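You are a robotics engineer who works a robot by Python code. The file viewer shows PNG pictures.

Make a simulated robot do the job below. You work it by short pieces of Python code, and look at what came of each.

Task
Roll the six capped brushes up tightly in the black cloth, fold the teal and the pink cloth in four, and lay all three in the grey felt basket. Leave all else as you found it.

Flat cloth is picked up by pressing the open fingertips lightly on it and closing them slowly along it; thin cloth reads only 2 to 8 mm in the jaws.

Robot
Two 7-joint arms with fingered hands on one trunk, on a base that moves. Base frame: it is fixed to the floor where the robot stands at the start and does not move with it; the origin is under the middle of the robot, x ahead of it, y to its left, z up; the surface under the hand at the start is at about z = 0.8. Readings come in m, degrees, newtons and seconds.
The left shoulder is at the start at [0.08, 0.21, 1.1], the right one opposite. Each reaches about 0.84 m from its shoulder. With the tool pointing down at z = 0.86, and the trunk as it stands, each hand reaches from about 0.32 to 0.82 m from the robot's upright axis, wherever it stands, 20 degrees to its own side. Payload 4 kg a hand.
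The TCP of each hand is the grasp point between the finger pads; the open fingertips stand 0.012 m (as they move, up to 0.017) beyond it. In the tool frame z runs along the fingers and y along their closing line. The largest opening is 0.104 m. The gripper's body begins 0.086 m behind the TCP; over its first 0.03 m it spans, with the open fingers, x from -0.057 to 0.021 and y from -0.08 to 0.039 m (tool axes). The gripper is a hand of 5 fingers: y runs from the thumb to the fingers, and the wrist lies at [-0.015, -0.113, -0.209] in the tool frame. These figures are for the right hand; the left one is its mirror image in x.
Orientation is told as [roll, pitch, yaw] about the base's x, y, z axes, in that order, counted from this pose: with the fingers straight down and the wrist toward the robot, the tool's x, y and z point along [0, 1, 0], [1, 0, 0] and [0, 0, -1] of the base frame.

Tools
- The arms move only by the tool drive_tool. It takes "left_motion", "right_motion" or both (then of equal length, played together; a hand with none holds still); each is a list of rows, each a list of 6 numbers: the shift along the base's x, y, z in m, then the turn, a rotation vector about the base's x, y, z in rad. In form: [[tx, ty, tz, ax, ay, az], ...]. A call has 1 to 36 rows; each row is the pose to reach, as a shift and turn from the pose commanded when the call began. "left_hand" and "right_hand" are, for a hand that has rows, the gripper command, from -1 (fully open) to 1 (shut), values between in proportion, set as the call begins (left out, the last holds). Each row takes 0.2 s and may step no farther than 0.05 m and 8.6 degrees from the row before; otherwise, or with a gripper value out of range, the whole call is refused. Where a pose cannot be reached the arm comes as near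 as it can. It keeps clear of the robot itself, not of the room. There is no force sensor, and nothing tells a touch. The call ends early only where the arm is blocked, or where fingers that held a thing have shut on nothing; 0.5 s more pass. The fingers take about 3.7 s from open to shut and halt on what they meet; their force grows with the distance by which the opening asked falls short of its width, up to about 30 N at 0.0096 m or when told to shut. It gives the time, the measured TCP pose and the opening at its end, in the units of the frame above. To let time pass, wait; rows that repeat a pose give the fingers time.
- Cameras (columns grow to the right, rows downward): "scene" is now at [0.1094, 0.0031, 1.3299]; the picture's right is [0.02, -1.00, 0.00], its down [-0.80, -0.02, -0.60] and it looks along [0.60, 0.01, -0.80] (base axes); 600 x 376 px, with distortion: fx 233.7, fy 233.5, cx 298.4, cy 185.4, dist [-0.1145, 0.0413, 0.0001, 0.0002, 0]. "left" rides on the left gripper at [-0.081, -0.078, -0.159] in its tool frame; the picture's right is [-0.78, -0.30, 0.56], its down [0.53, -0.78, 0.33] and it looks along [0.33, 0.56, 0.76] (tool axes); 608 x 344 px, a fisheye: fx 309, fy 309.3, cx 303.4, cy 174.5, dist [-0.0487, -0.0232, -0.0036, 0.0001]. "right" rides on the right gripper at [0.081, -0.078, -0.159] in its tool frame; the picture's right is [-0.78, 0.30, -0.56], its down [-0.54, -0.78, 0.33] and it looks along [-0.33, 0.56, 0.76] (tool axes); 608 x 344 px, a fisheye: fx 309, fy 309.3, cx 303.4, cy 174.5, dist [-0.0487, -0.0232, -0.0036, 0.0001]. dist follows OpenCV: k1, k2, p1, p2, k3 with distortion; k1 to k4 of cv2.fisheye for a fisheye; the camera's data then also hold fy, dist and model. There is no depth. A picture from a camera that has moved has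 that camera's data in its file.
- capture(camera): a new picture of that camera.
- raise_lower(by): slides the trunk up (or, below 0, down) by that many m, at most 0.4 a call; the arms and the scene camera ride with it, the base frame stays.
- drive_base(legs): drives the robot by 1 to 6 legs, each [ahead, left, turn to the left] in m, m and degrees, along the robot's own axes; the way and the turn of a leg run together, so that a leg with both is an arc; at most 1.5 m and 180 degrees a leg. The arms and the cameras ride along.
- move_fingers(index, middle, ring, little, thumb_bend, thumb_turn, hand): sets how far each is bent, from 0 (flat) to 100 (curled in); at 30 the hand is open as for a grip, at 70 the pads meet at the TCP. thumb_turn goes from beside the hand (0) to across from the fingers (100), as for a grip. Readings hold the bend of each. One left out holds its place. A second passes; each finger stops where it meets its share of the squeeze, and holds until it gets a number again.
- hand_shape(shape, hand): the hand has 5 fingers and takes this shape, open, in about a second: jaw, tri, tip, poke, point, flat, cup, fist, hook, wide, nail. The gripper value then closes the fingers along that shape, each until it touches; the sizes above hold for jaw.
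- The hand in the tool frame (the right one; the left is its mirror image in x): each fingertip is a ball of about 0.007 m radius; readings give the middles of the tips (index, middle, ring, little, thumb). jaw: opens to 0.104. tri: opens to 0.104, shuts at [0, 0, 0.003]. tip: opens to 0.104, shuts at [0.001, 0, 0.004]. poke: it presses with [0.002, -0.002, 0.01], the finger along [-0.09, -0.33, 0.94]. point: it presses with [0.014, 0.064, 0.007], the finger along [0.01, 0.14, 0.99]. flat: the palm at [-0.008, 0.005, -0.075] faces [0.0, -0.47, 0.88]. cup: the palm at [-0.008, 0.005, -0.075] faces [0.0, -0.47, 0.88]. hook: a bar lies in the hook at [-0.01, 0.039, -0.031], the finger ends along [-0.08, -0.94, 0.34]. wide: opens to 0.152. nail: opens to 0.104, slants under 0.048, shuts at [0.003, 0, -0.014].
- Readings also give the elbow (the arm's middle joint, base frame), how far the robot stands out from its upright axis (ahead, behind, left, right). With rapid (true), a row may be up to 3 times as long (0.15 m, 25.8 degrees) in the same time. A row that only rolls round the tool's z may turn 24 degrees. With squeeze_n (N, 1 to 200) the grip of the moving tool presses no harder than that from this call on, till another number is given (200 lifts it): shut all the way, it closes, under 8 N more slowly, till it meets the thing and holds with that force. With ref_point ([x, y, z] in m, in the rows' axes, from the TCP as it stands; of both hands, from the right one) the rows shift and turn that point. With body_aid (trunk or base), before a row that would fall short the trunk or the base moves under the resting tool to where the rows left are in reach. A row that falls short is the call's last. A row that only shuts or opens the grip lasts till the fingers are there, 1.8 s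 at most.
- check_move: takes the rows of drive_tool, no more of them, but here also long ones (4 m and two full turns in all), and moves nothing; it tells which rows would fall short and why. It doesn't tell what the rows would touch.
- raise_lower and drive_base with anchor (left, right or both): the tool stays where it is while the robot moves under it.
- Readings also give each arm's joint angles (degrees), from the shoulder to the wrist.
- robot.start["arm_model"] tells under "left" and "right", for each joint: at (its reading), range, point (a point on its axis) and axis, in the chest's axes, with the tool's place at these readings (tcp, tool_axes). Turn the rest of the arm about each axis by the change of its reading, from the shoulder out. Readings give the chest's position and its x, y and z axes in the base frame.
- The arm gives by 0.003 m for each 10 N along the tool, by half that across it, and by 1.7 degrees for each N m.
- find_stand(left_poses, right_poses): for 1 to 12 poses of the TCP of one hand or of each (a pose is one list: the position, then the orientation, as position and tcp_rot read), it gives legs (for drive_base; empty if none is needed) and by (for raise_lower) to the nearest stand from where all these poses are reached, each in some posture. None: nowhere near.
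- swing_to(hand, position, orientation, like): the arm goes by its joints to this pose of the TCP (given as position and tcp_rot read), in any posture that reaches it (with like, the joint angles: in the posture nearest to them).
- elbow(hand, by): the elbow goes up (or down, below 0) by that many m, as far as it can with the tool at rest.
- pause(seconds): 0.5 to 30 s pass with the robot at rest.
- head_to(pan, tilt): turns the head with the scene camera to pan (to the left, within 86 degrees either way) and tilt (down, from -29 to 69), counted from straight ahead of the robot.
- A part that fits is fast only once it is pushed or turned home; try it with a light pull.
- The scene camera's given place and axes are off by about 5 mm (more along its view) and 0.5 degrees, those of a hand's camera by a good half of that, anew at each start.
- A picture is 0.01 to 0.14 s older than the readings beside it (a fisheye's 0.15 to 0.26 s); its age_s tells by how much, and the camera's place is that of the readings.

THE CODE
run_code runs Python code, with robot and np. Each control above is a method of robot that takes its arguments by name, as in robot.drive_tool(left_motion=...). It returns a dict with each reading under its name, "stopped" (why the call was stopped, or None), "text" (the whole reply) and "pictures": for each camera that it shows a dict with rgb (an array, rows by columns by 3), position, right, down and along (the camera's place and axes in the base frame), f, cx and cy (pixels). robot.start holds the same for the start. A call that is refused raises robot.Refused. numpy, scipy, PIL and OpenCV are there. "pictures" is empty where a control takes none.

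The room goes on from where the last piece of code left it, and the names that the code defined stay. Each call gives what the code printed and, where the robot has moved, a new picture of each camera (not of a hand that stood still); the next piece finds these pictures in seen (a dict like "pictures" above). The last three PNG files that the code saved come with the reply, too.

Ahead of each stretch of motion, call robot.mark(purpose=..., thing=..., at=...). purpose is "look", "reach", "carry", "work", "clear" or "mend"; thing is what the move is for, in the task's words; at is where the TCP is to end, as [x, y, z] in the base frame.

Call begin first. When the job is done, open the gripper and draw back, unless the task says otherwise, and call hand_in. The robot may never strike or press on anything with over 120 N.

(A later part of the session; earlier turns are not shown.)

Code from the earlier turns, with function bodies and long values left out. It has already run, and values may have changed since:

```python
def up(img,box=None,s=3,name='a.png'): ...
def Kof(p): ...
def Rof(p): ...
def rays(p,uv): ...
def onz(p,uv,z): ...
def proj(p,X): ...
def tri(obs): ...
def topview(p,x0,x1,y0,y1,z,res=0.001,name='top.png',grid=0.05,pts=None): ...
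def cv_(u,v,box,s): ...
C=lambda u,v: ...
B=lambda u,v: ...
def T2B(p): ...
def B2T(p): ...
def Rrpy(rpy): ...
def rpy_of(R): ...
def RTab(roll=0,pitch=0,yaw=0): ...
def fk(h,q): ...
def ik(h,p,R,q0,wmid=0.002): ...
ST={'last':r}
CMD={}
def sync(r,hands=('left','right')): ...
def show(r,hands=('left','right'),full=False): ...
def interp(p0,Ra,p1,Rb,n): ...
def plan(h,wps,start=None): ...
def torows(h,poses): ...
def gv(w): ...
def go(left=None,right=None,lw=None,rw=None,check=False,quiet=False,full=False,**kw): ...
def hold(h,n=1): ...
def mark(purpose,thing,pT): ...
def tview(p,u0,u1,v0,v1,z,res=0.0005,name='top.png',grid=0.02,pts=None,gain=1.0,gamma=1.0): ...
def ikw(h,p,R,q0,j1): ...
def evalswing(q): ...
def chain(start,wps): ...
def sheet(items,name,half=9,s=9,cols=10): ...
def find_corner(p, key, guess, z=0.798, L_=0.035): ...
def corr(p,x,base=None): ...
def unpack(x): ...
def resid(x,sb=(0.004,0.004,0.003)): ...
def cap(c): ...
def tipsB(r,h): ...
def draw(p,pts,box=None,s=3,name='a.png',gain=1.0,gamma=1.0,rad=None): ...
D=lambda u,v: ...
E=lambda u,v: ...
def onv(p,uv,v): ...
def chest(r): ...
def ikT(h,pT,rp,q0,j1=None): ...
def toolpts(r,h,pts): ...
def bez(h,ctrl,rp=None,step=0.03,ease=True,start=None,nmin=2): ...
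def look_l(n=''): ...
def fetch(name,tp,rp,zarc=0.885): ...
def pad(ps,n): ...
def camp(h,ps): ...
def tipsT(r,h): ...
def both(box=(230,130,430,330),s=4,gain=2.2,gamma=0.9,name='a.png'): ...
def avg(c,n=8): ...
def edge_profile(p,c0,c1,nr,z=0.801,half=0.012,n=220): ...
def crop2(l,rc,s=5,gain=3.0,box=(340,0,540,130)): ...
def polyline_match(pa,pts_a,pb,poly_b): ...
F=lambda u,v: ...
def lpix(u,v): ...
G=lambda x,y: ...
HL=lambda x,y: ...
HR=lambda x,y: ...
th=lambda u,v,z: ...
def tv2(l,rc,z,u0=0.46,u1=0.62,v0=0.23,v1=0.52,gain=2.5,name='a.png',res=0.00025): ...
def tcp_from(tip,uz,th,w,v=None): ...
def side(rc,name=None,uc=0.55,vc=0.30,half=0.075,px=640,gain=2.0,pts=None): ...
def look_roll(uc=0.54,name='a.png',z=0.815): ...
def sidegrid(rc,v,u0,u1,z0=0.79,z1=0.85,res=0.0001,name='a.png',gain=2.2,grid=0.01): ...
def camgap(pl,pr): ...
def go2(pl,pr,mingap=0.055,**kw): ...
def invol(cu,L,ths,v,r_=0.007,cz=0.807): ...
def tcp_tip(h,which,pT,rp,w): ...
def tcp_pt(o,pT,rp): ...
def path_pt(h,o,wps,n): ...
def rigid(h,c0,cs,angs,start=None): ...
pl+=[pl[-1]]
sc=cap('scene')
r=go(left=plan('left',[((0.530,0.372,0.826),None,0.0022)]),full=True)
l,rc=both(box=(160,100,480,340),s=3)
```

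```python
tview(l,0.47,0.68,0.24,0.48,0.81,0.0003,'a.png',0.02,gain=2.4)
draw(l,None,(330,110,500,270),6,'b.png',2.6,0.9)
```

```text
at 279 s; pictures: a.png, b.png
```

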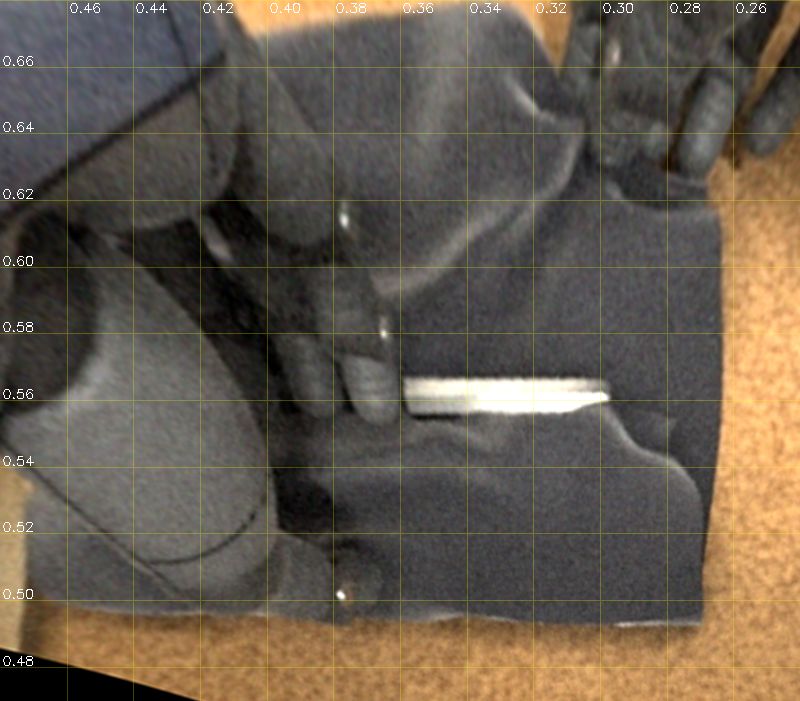

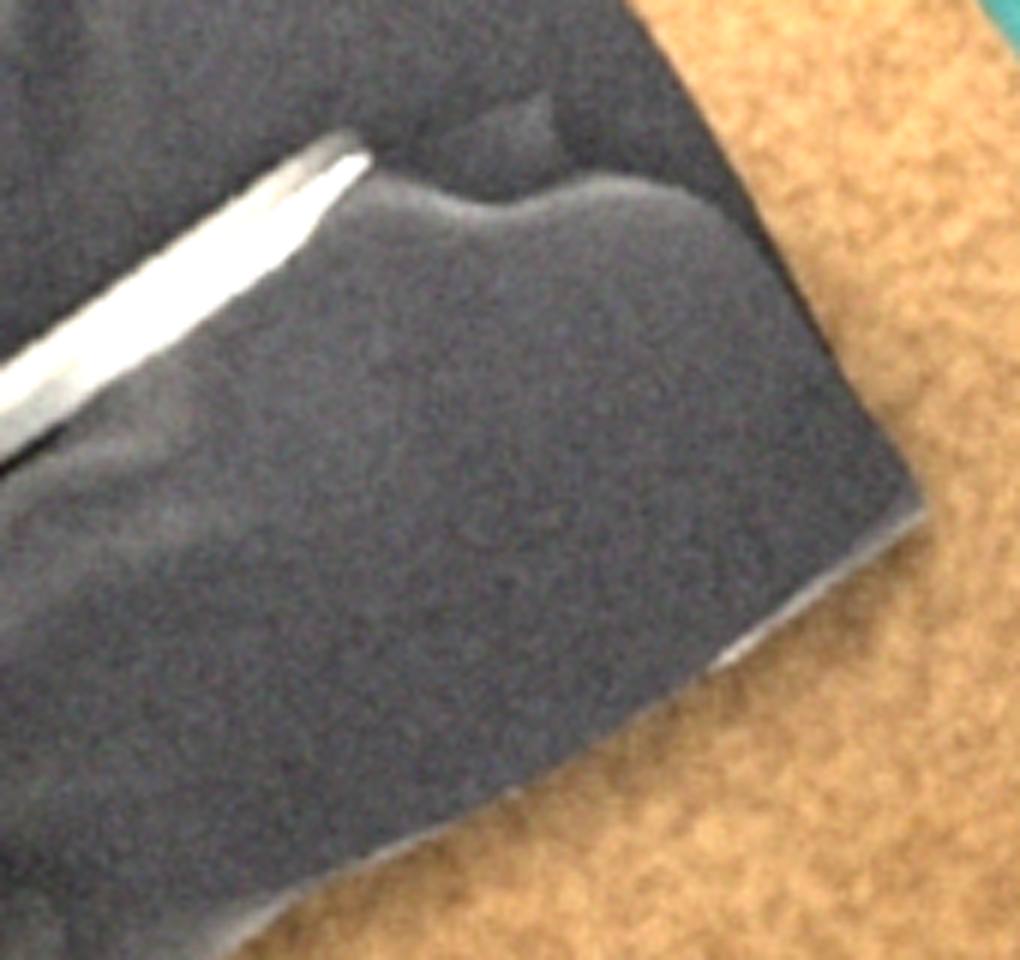

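```python
mark('mend','six brushes in the black cloth',(0.531,0.372,0.82))
pl=plan('left',[((0.531,0.372,0.829),None,0.01)])+[]
pl+=[pl[-1]]*6
pr=plan('right',[((0.632,0.297,0.826),None,0.002)])
r=go(left=pl,right=pr,lw=0.082,squeeze_n=12)
r=go(left=plan('left',[((0.531,0.372,0.818),(0,-1,-1),0.011),((0.531,0.372,0.8122),None,0.006)]))
r=go(left=hold('left',5),lw=0.03,squeeze_n=1.5)
print(tipsT(r,'left'))
l,rc=both(box=(160,100,480,340),s=3)
```

```text
t 280.6 stopped: None
  left T [0.5307 0.3714 0.8283] rpy [ 0.  -0.3 -0.9] w 0.082 err mm [-0.3 -0.6 -0.7] q [29.7, 26.8, -62.1, 105.8, 3.0, -86.6, 35.8] elb [0.22 0.57 0.89]
  right T [0.6325 0.2962 0.826 ] rpy [27.6 -0.1 -0.2] w 0.0 err mm [ 0.5 -0.8  0. ] q [11.5, 35.1, -42.8, 80.0, 22.6, -60.7, 42.7] elb [0.28 0.03 0.91]
t 281.3 stopped: None
  left T [0.5309 0.3715 0.8113] rpy [ 0.1 -0.7 -0.9] w 0.082 err mm [-0.1 -0.5 -0.9] q [31.2, 24.0, -63.4, 104.4, 0.6, -83.2, 35.1] elb [0.21 0.56 0.88]
t 282.9 stopped: None
  left T [0.5309 0.3714 0.8117] rpy [ 0.1 -0.7 -0.9] w 0.0645 err mm [-0.1 -0.6 -0.5] q [31.1, 24.0, -63.4, 104.4, 0.6, -83.2, 35.1] elb [0.21 0.56 0.88]
[[0.5694 0.3655 0.8079]
 [0.5689 0.3823 0.8086]
 [0.5677 0.3984 0.8117]
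 [0.5662 0.4143 0.824 ]
 [0.4902 0.3722 0.8076]]
at 283 s; pictures: scene, right, left, a.png
```

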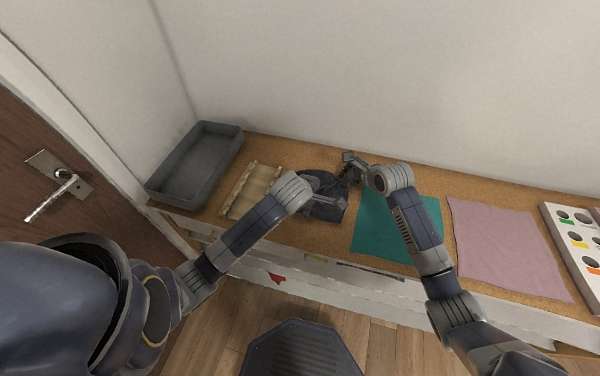

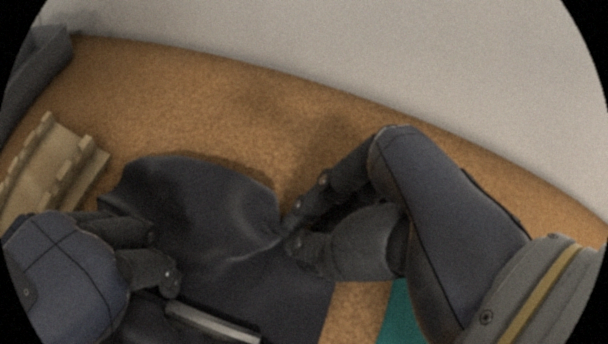

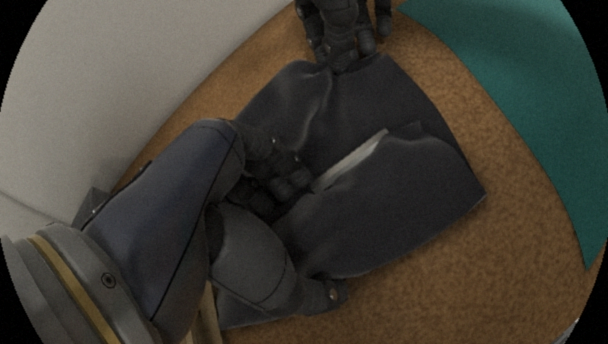

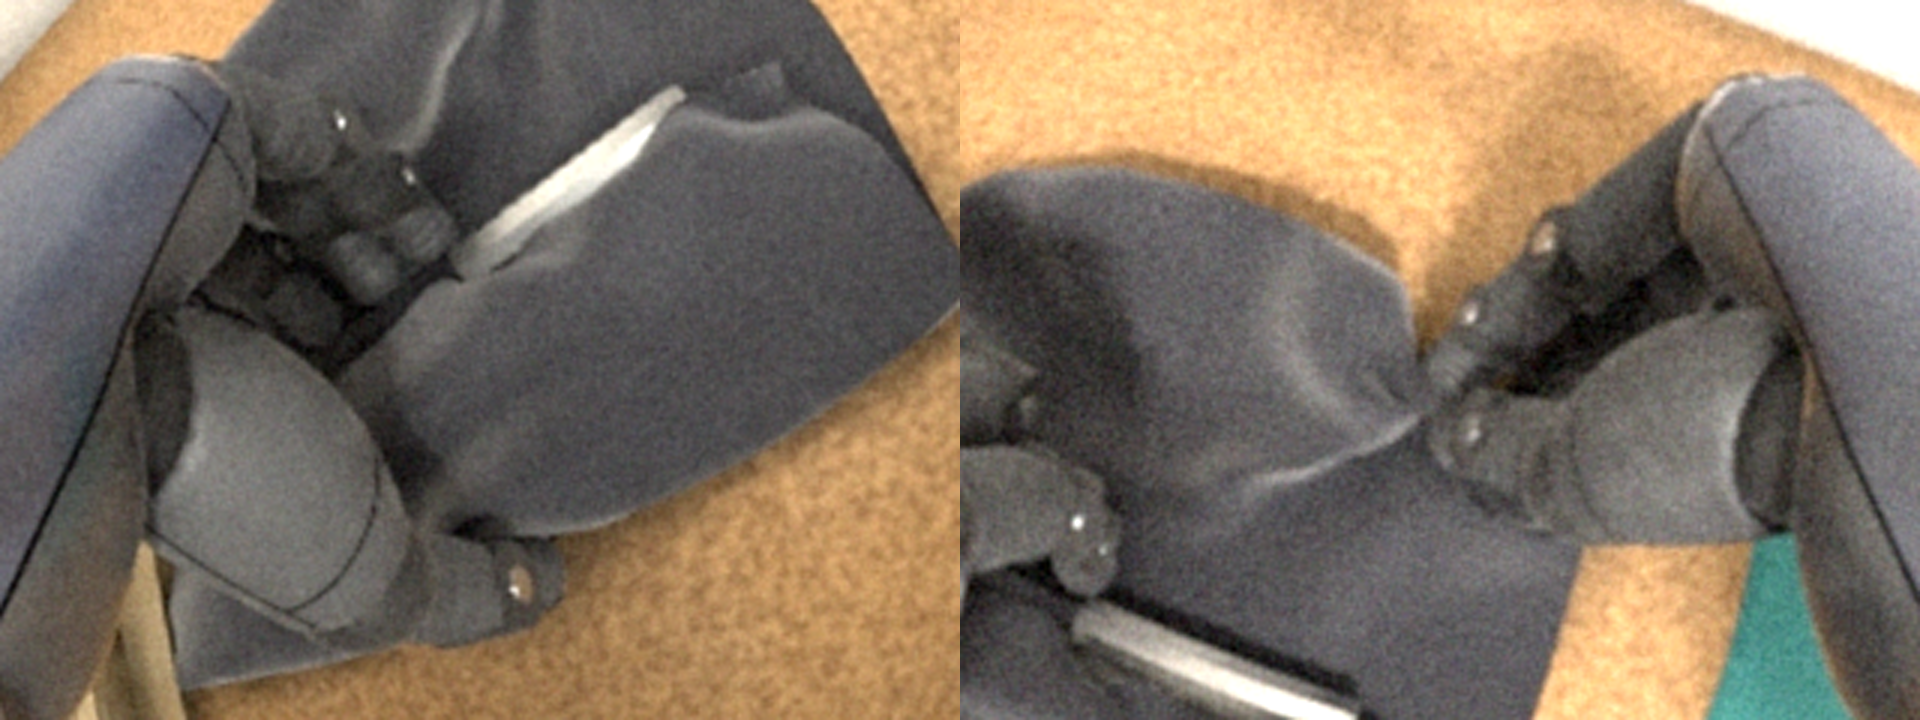

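```python
r=go(left=plan('left',[((0.531,0.372,0.8195),None,0.0018)]))
print(tipsT(r,'left'))
l,rc=both(box=(160,100,480,340),s=3)
```

```text
t 287.3 stopped: stopped in row 5 (left hand): the held thing left the tool; the commanded pose is now the measured one
  left T [0.5309 0.3715 0.8208] rpy [ 0.1 -1.  -0.9] w 0.0536 err mm [-0.1 -0.5  1.3] q [31.3, 25.4, -63.9, 105.4, 1.6, -84.5, 35.9] elb [0.22 0.57 0.89]
[[0.5647 0.3651 0.8177]
 [0.566  0.3821 0.8176]
 [0.5598 0.3982 0.8214]
 [0.5616 0.4146 0.8336]
 [0.4959 0.3725 0.8182]]
at 288 s; pictures: scene, left, a.png
```

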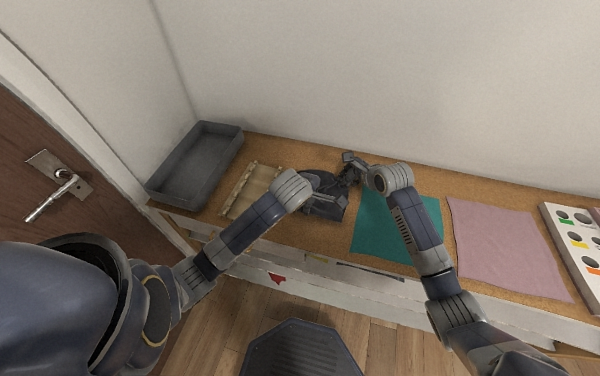

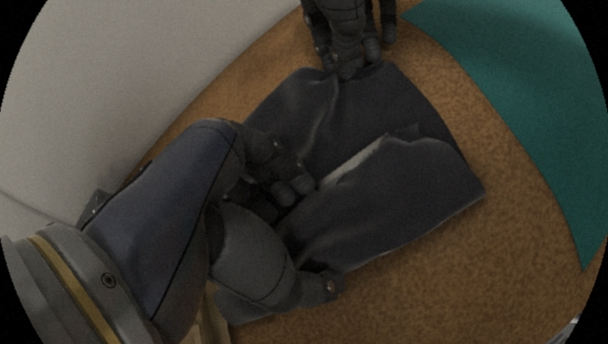

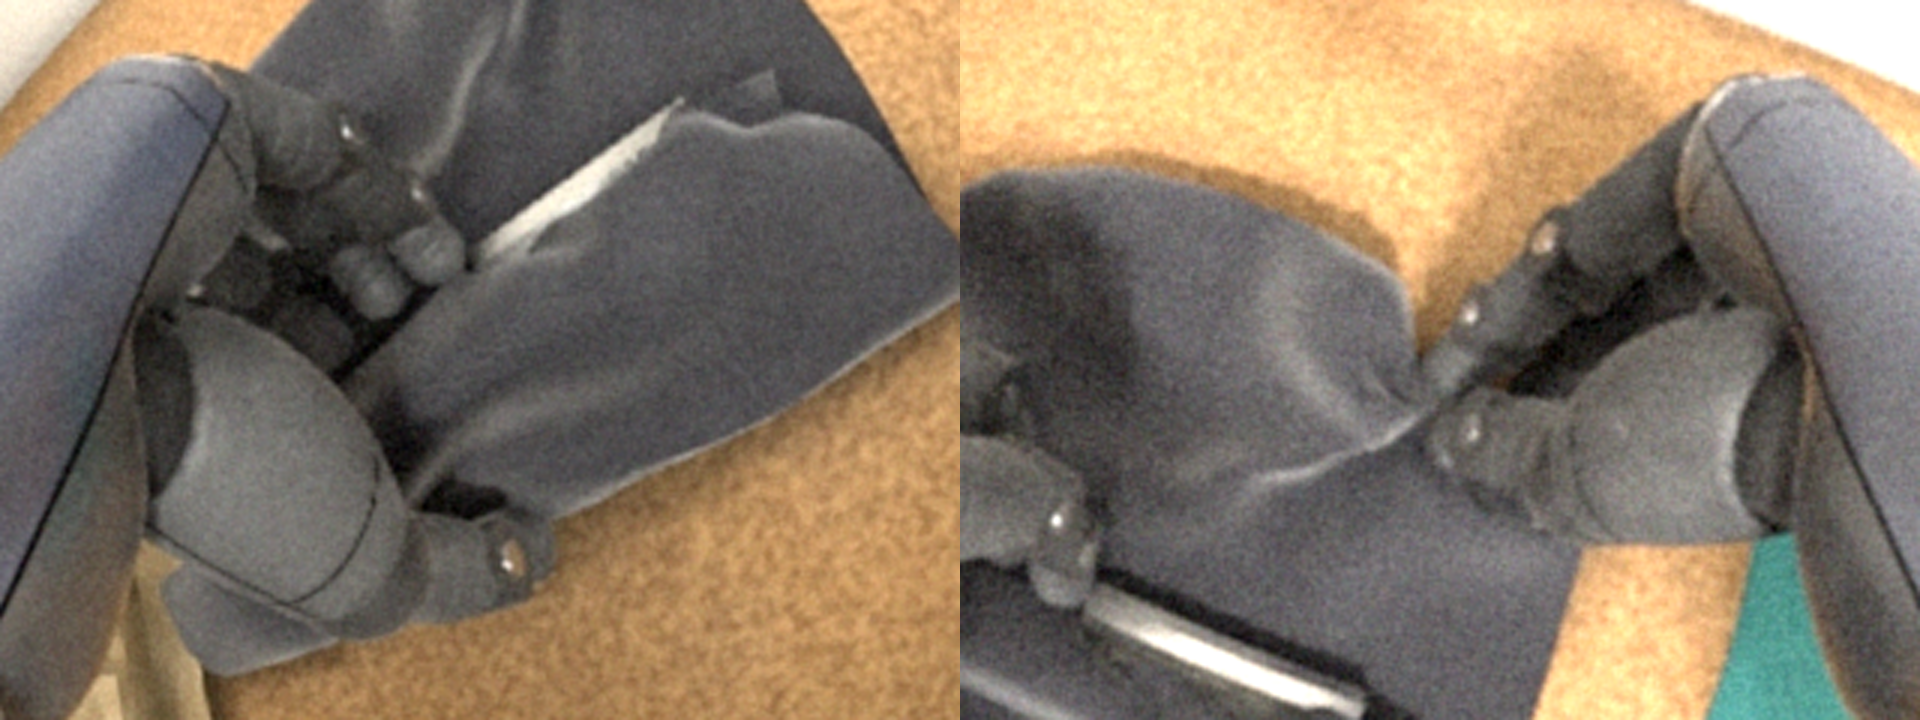

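```python
mark('reach','black cloth',(0.64,0.425,0.835))
pl=bez('left',[(0.531,0.372,0.855),(0.60,0.42,0.865),(0.638,0.425,0.842)],(0,0,-6),step=0.03,nmin=6)
r=go2(pl,hold('right',1),lw=0.046,squeeze_n=16)
l=cap('left');rc=cap('right')
tview(l,0.47,0.70,0.23,0.50,0.806,0.0003,'a.png',0.02,gain=2.4)
tview(rc,0.47,0.70,0.23,0.50,0.806,0.0003,'b.png',0.02,gain=2.4)
```

```text
cam gap 0.057 6 1 every row is in reach
t 289.3 stopped: None
  left T [0.6385 0.4251 0.8419] rpy [ 0.1  0.1 -5.9] w 0.0472 err mm [ 0.5  0.1 -0.1] q [28.0, 43.3, -53.1, 84.8, 21.1, -75.8, 22.7] elb [0.29 0.6  0.94]
  right T [0.6326 0.2963 0.8259] rpy [27.6 -0.1 -0.2] w 0.0 err mm [ 0.6 -0.7 -0.1] q [11.5, 34.9, -42.8, 79.9, 22.5, -60.5, 42.6] elb [0.28 0.03 0.91]
at 289 s; pictures: scene, left, a.png, b.png
```

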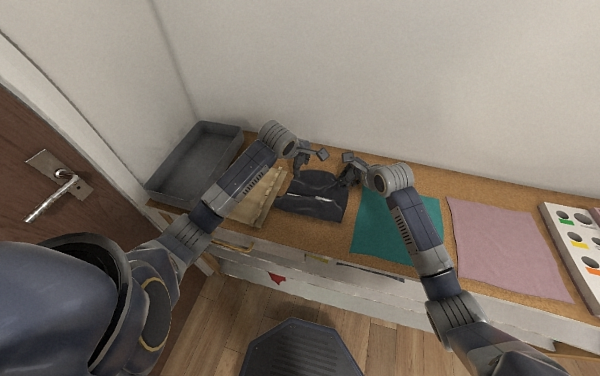

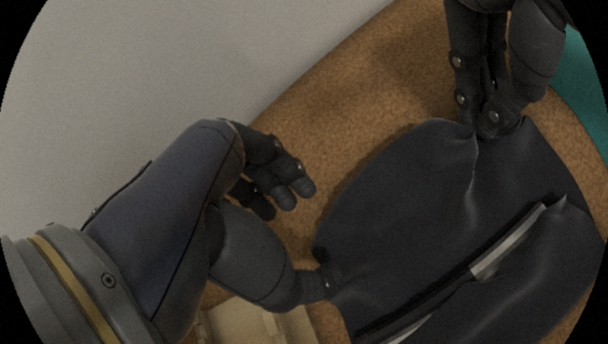

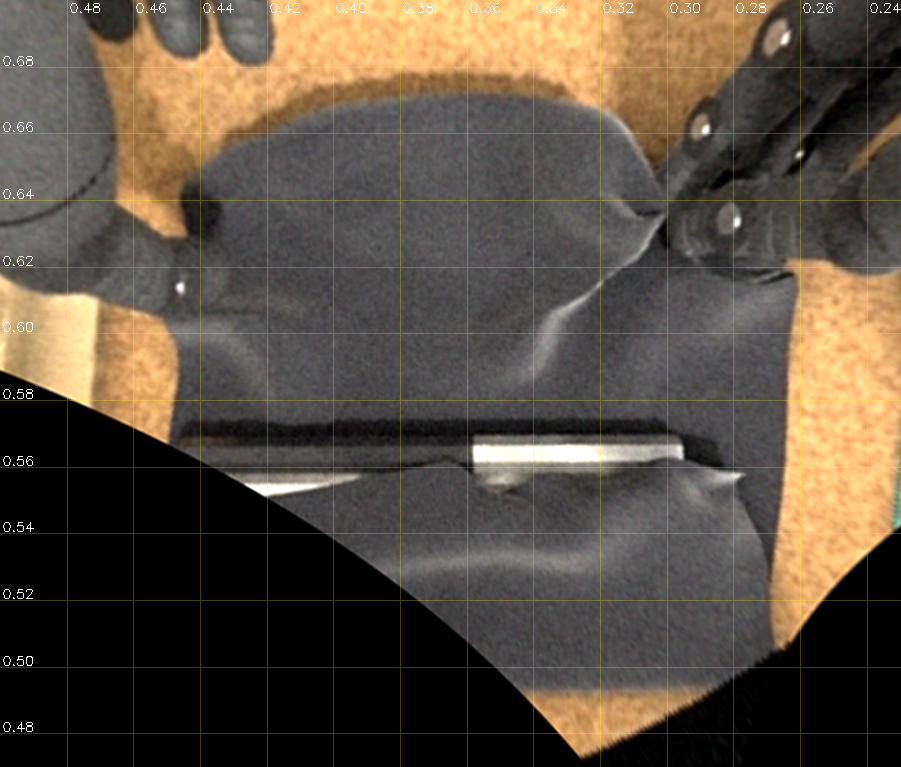

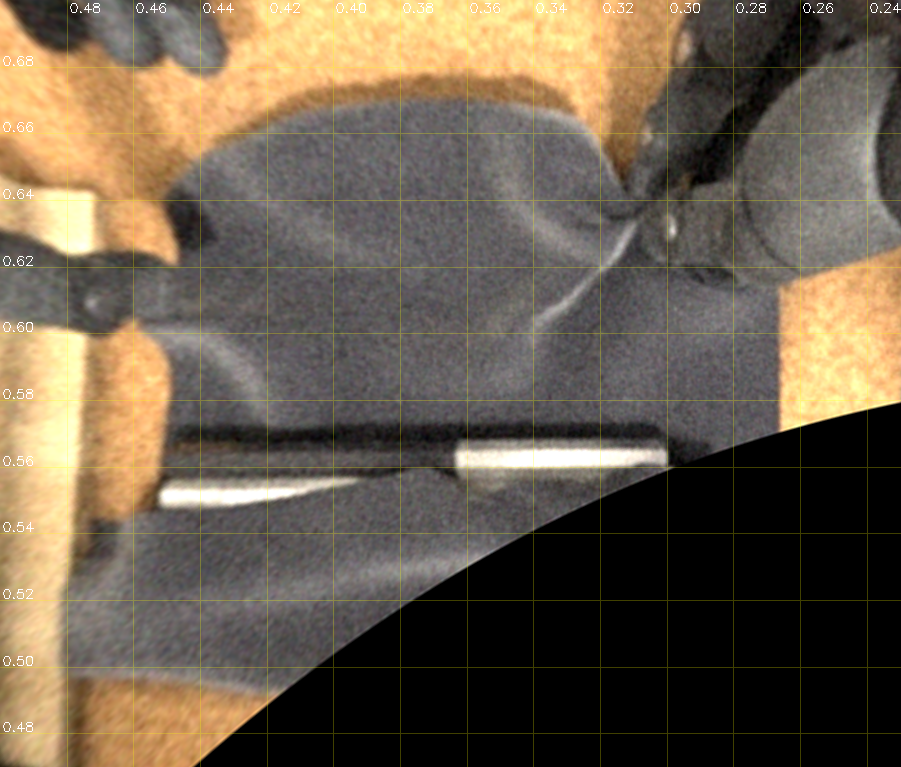

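```python
mark('reach','black cloth',(0.6225,0.419,0.809))
pl=bez('left',[(0.626,0.42,0.838),(0.6225,0.419,0.83),(0.6225,0.419,0.815)],(0,0,-6),step=0.014,nmin=3)
pl+=plan('left',[((0.6225,0.419,0.809),None,0.003)],start=pl[-1])
r=go2(pl,hold('right',1))
print(tipsT(r,'left'))
l,rc=both(box=(160,100,480,340),s=3)
```

```text
cam gap 0.057 6 1 every row is in reach
t 290.8 stopped: None
  left T [0.6229 0.419  0.8106] rpy [ 0.1 -0.3 -5.9] w 0.0471 err mm [0.4 0.  1.6] q [29.6, 37.5, -55.2, 86.0, 17.0, -72.4, 23.0] elb [0.27 0.59 0.92]
  right T [0.6322 0.2962 0.8261] rpy [27.6 -0.1 -0.2] w 0.0 err mm [ 0.2 -0.8  0.1] q [11.5, 34.9, -42.8, 79.8, 22.5, -60.4, 42.6] elb [0.28 0.03 0.91]
[[0.6522 0.4097 0.8063]
 [0.6536 0.427  0.8075]
 [0.6553 0.4432 0.8104]
 [0.6599 0.4586 0.8229]
 [0.5922 0.4219 0.8072]]
at 291 s; pictures: scene, left, a.png
```

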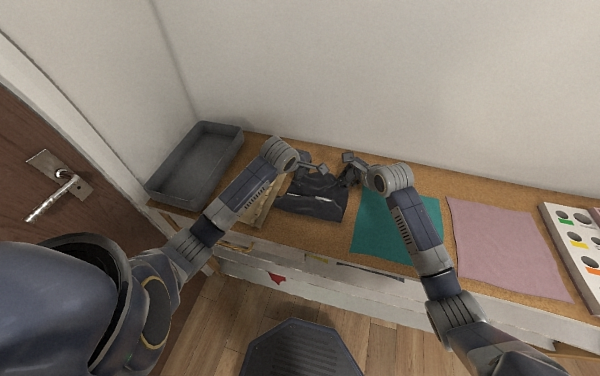

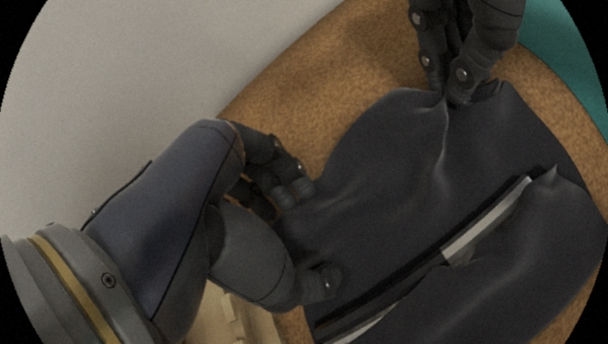

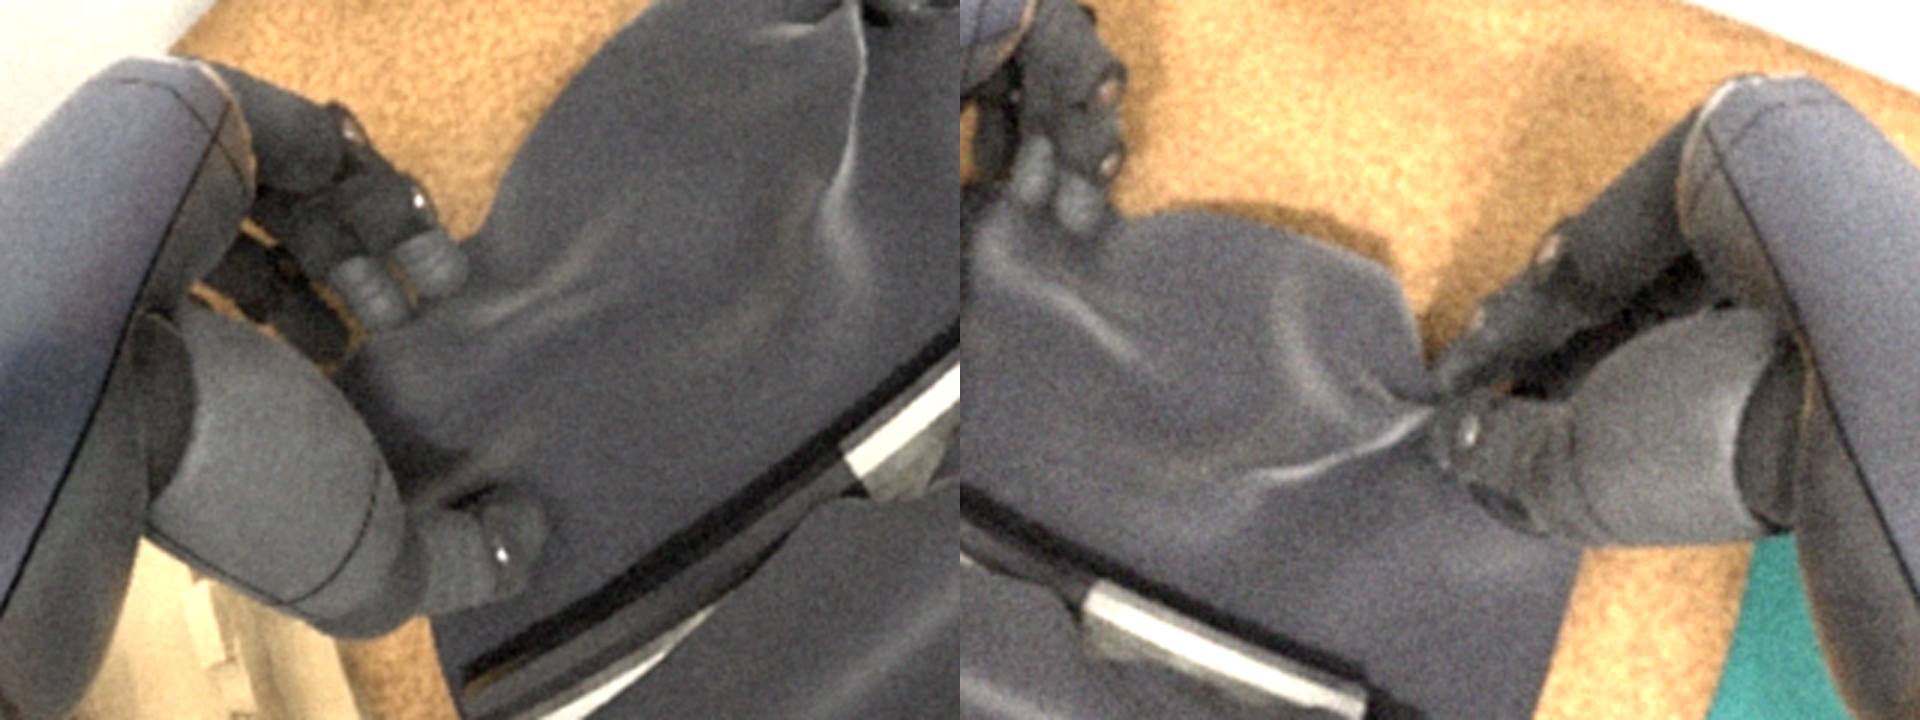

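```python
mark('work','black cloth',(0.599,0.4215,0.83))
pl=plan('left',[((0.599,0.4215,0.8088),None,0.0028)])
pl+=[pl[-1]]*1
r=go(left=pl,lw=0.0,squeeze_n=20,full=True)
pl=plan('left',[((0.596,0.423,0.83),(-4,0,-12),0.008)])
pr=plan('right',[((0.625,0.297,0.845),(22,0,6),0.008)])
r=go2(pl,pr,full=True)
l,rc=both(box=(160,60,500,340),s=3)
```

```text
t 293.4 stopped: None
  left T [0.6011 0.4218 0.8114] rpy [ 0.2 -0.5 -5.8] w 0.0051 err mm [2.1 0.3 2.6] q [32.8, 33.6, -56.3, 91.6, 14.9, -74.3, 22.1] elb [0.25 0.59 0.9 ]
    tips [[-0.0059, 0.0157, 0.0032], [0.0111, 0.0143, 0.0036], [0.0282, 0.0097, -0.0003], [0.0414, 0.0101, -0.0125], [-0.0011, 0.0027, 0.0018]] [64.0, 65.0, 69.0, 70.0, 70.0, 100.0]
cam gap 0.080 3 3 every row is in reach
t 294.5 stopped: None
  left T [0.596  0.4235 0.8297] rpy [ -3.8  -0.2 -12.1] w 0.0 err mm [ 0.   0.5 -0.3] q [36.5, 35.7, -55.5, 93.0, 25.9, -74.8, 14.4] elb [0.25 0.6  0.91]
    tips [[-0.0064, 0.0162, 0.004], [0.0114, 0.0102, 0.0039], [0.0282, 0.0075, -0.0002], [0.0426, 0.011, -0.0116], [-0.0002, 0.004, 0.0016]] [63.0, 67.0, 70.0, 70.0, 70.0, 100.0]
  right T [0.6257 0.2966 0.8454] rpy [21.5 -0.3  5.9] w 0.0 err mm [ 0.7 -0.4  0.4] q [11.1, 39.2, -44.3, 81.3, 24.4, -67.0, 37.8] elb [0.3  0.02 0.92]
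    tips [[0.0044, 0.007, 0.0049], [-0.0119, 0.0014, 0.0042], [-0.0265, 0.0001, 0.0013], [-0.043, 0.0009, -0.0122], [-0.0003, -0.0046, 0.0033]] [66.0, 71.0, 72.0, 72.0, 70.0, 100.0]
at 294 s; pictures: scene, right, left
```

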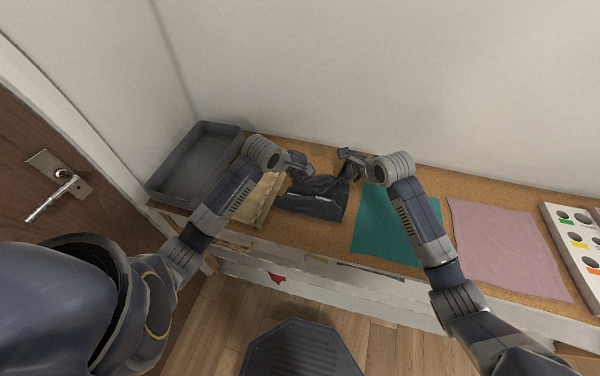

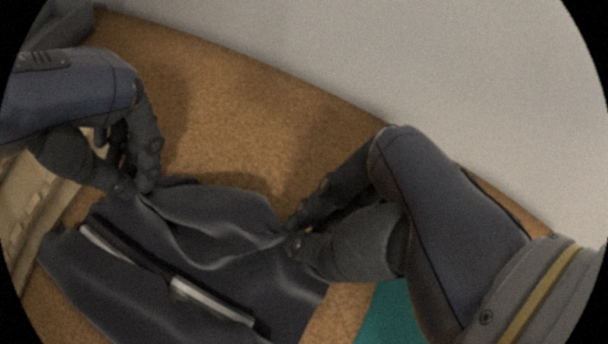

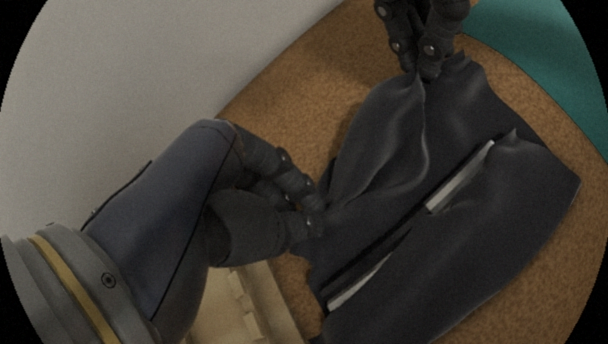

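```python
l=cap('left');rc=cap('right')
draw(l,None,(240,20,600,344),3,'l.png',2.4,0.9);draw(rc,None,(20,120,380,344),4,'r.png',2.4,0.9)
```

```text
at 294 s; pictures: l.png, r.png
```

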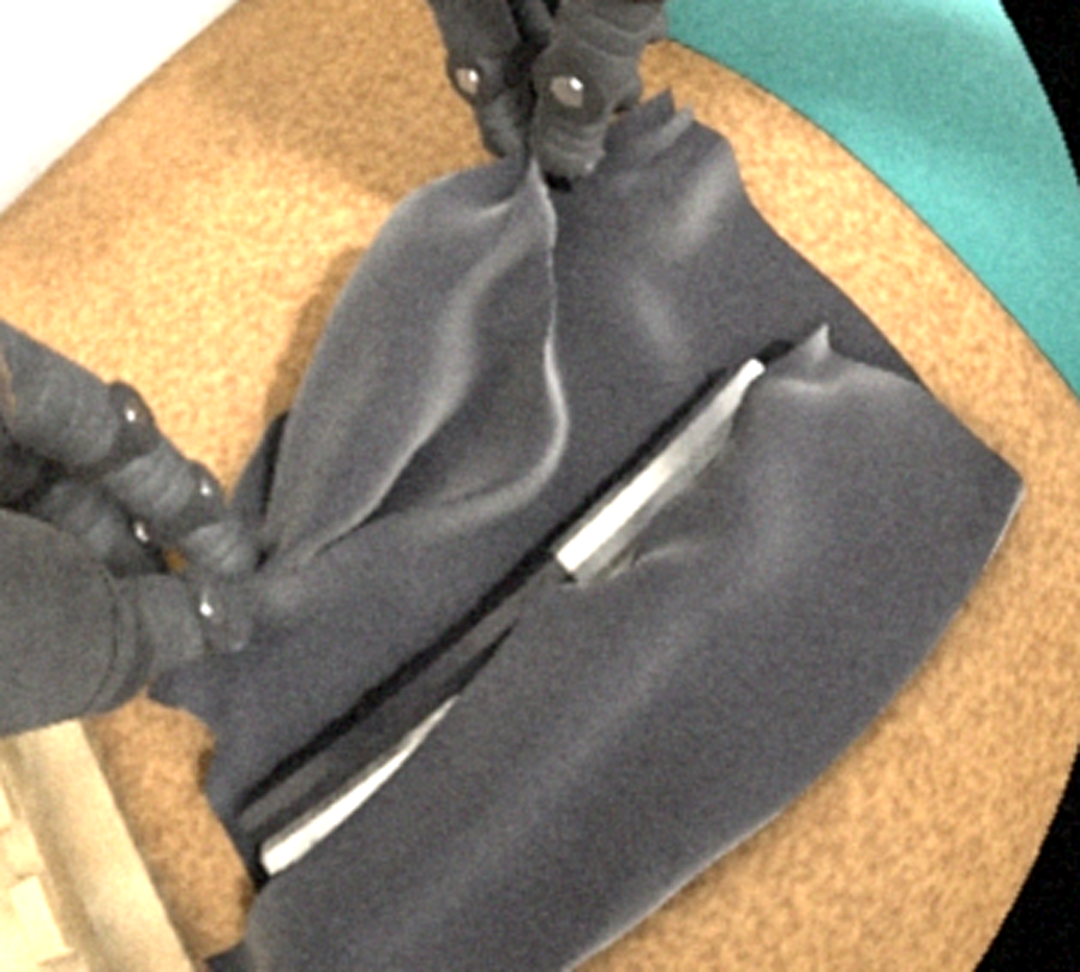

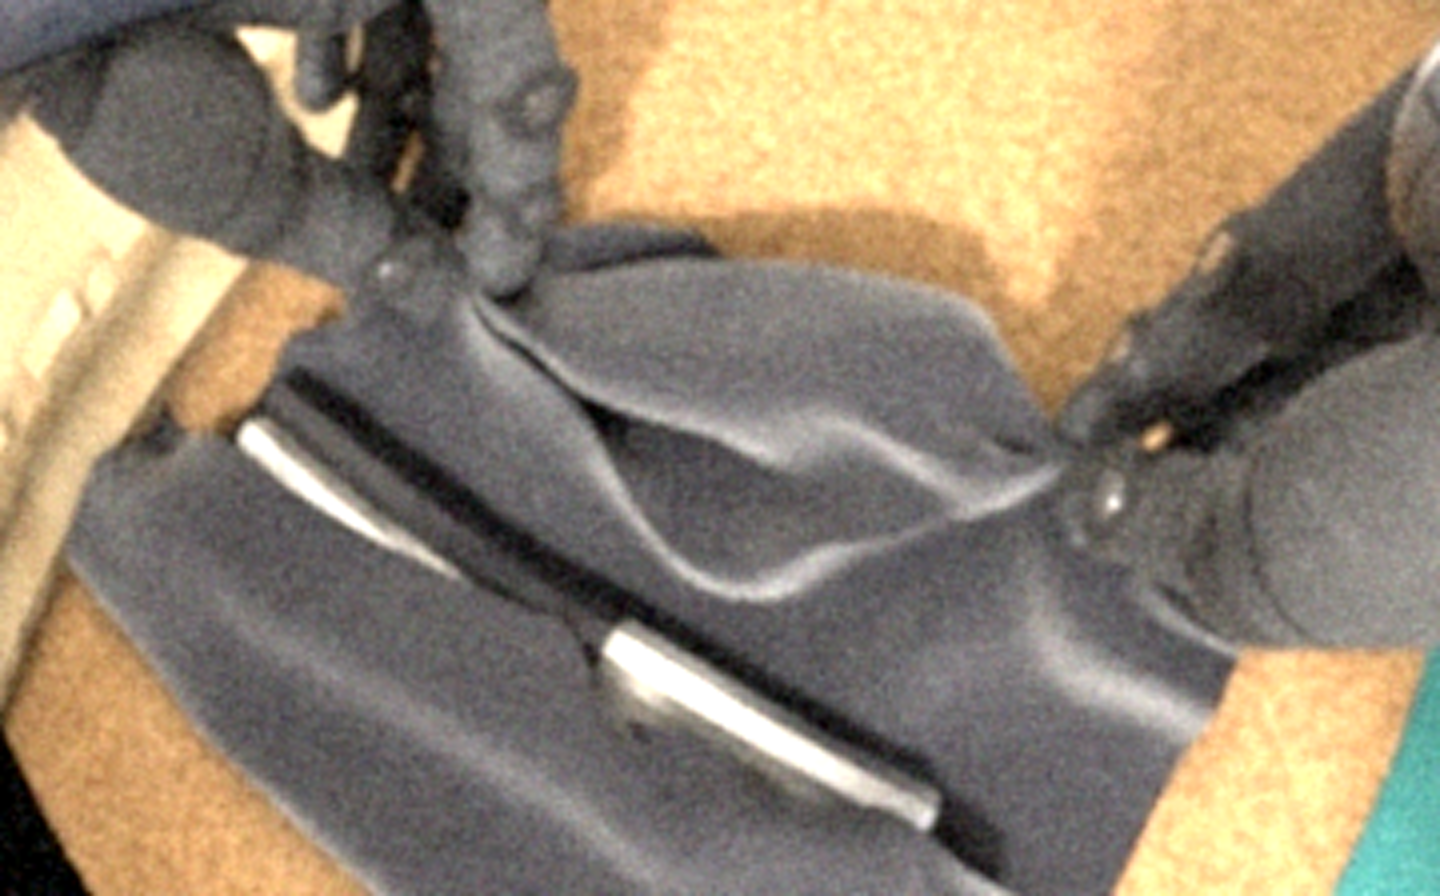

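```python
mark('work','black cloth',(0.57,0.43,0.86))
pl=bez('left',[(0.59,0.427,0.848),(0.568,0.431,0.857)],(-6,0,-14),step=0.012,nmin=5)
pr=bez('right',[(0.605,0.30,0.876),(0.570,0.303,0.886)],(16,0,12),step=0.02,nmin=5)
r=go2(pl,pr,full=True)
l=cap('left');rc=cap('right')
draw(l,None,(240,20,600,344),3,'l.png',2.4,0.9);draw(rc,None,(20,120,380,344),4,'r.png',2.4,0.9)
```

```text
cam gap 0.078 5 5 every row is in reach
t 295.9 stopped: None
  left T [0.5681 0.4314 0.8564] rpy [ -5.8   0.  -13.9] w 0.0 err mm [ 0.1  0.4 -0.6] q [40.7, 34.5, -54.2, 100.4, 30.0, -80.9, 11.6] elb [0.23 0.61 0.91]
    tips [[-0.0064, 0.0162, 0.004], [0.0114, 0.0102, 0.0039], [0.0277, 0.0075, -0.0005], [0.0426, 0.011, -0.0116], [-0.0002, 0.004, 0.0016]] [63.0, 67.0, 70.0, 70.0, 70.0, 100.0]
  right T [0.5702 0.3027 0.8865] rpy [15.8  0.  11.7] w 0.0 err mm [ 0.2 -0.3  0.5] q [11.1, 39.6, -46.5, 94.4, 23.0, -80.8, 37.6] elb [0.3  0.02 0.92]
    tips [[0.0044, 0.007, 0.0049], [-0.0119, 0.0014, 0.0042], [-0.0265, 0.0001, 0.0013], [-0.043, 0.0009, -0.0122], [-0.0003, -0.0046, 0.0033]] [66.0, 71.0, 72.0, 72.0, 70.0, 100.0]
at 296 s; pictures: scene, right, left, l.png, r.png
```

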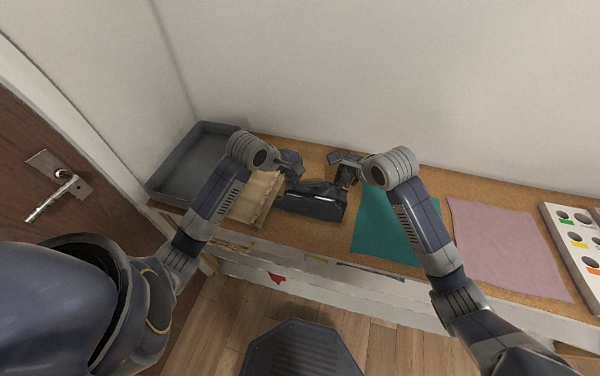

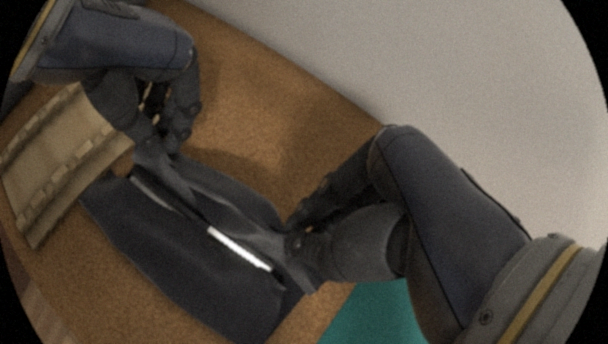

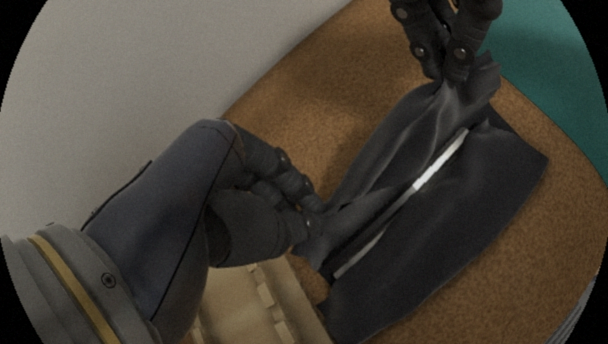

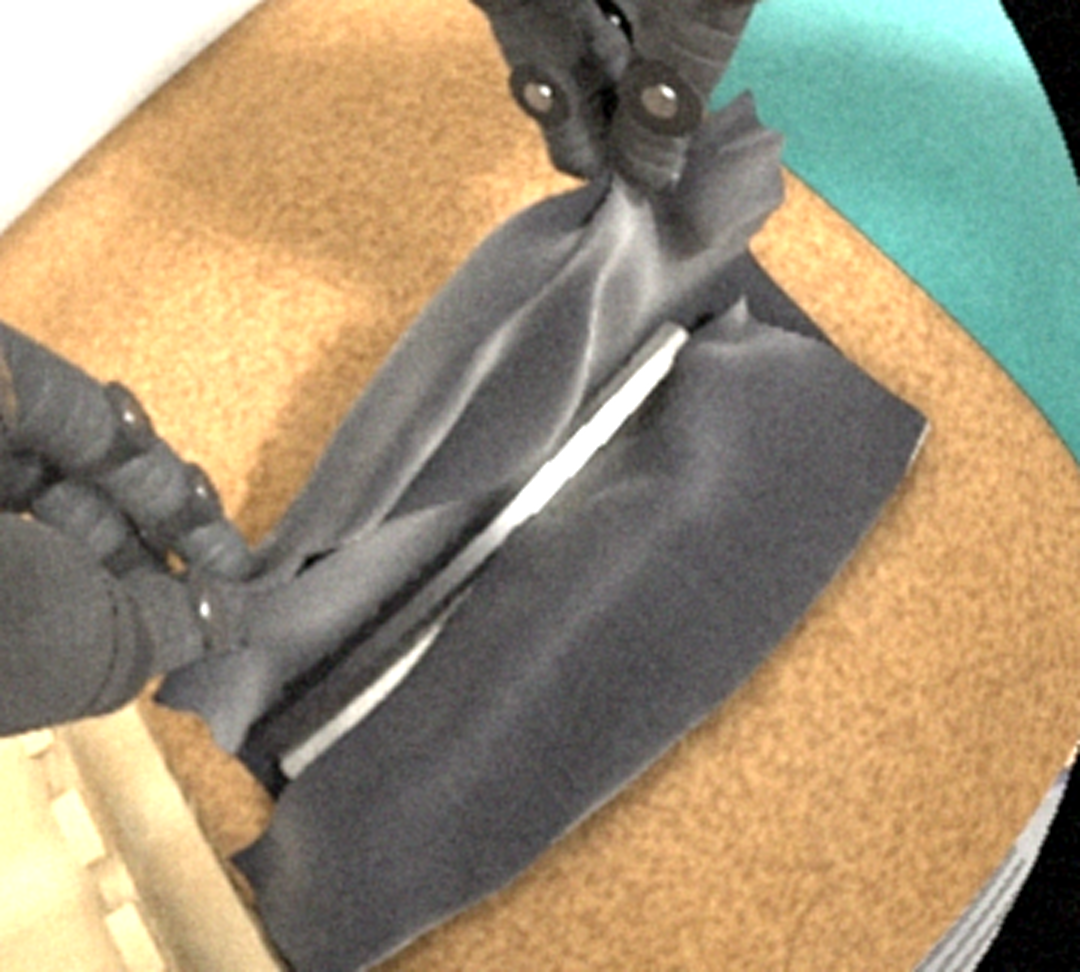

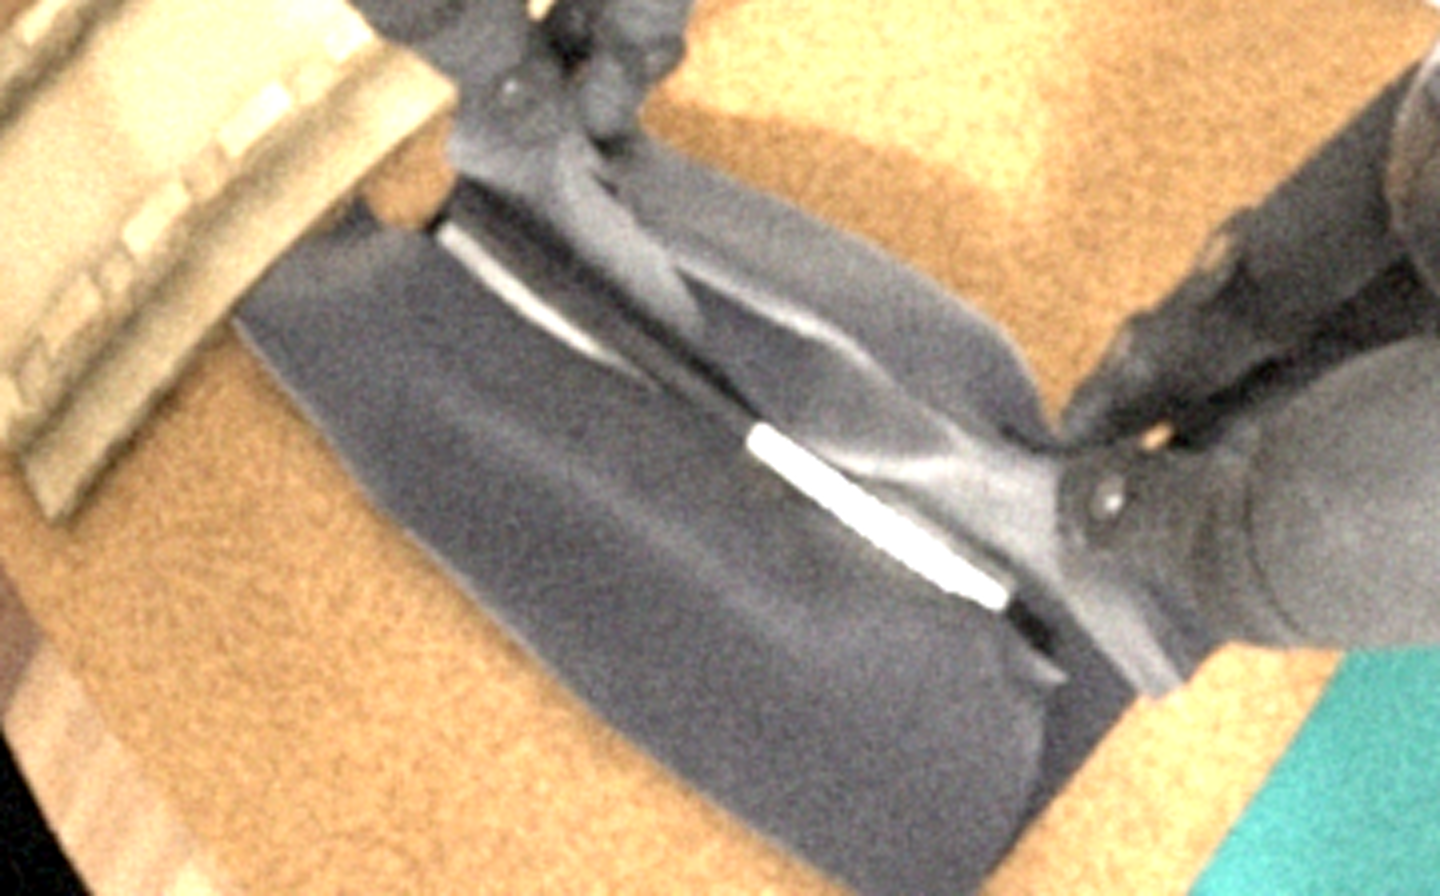

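```python
print(ST['last']['time_s'],B2T(CMD['left'][0]),B2T(CMD['right'][0]))
l=cap('left');rc=cap('right')
for a,b in [((408.3,193.3),(208.8,228.8)),((335.7,276.7),(130.8,178)),((466,129.5),(271.5,268))]:
    X,e=tri([(l,a),(rc,b)]);print(B2T(X),np.round(e,4))
print(B2T(l['position']),B2T(rc['position']))
tview(l,0.47,0.66,0.23,0.50,0.81,0.0003,'a.png',0.02,gain=2.4)
tview(rc,0.47,0.66,0.23,0.50,0.81,0.0003,'b.png',0.02,gain=2.4)
```

```text
295.9 [0.568 0.431 0.857] [0.57  0.303 0.886]
[0.5621 0.3649 0.8009] [0.0012 0.0012]
[0.546  0.4431 0.8195] [0. 0.]
[0.5592 0.3022 0.8188] [0.0005 0.0005]
[0.4789 0.388  1.0199] [0.4874 0.3238 1.058 ]
at 296 s; pictures: a.png, b.png
```

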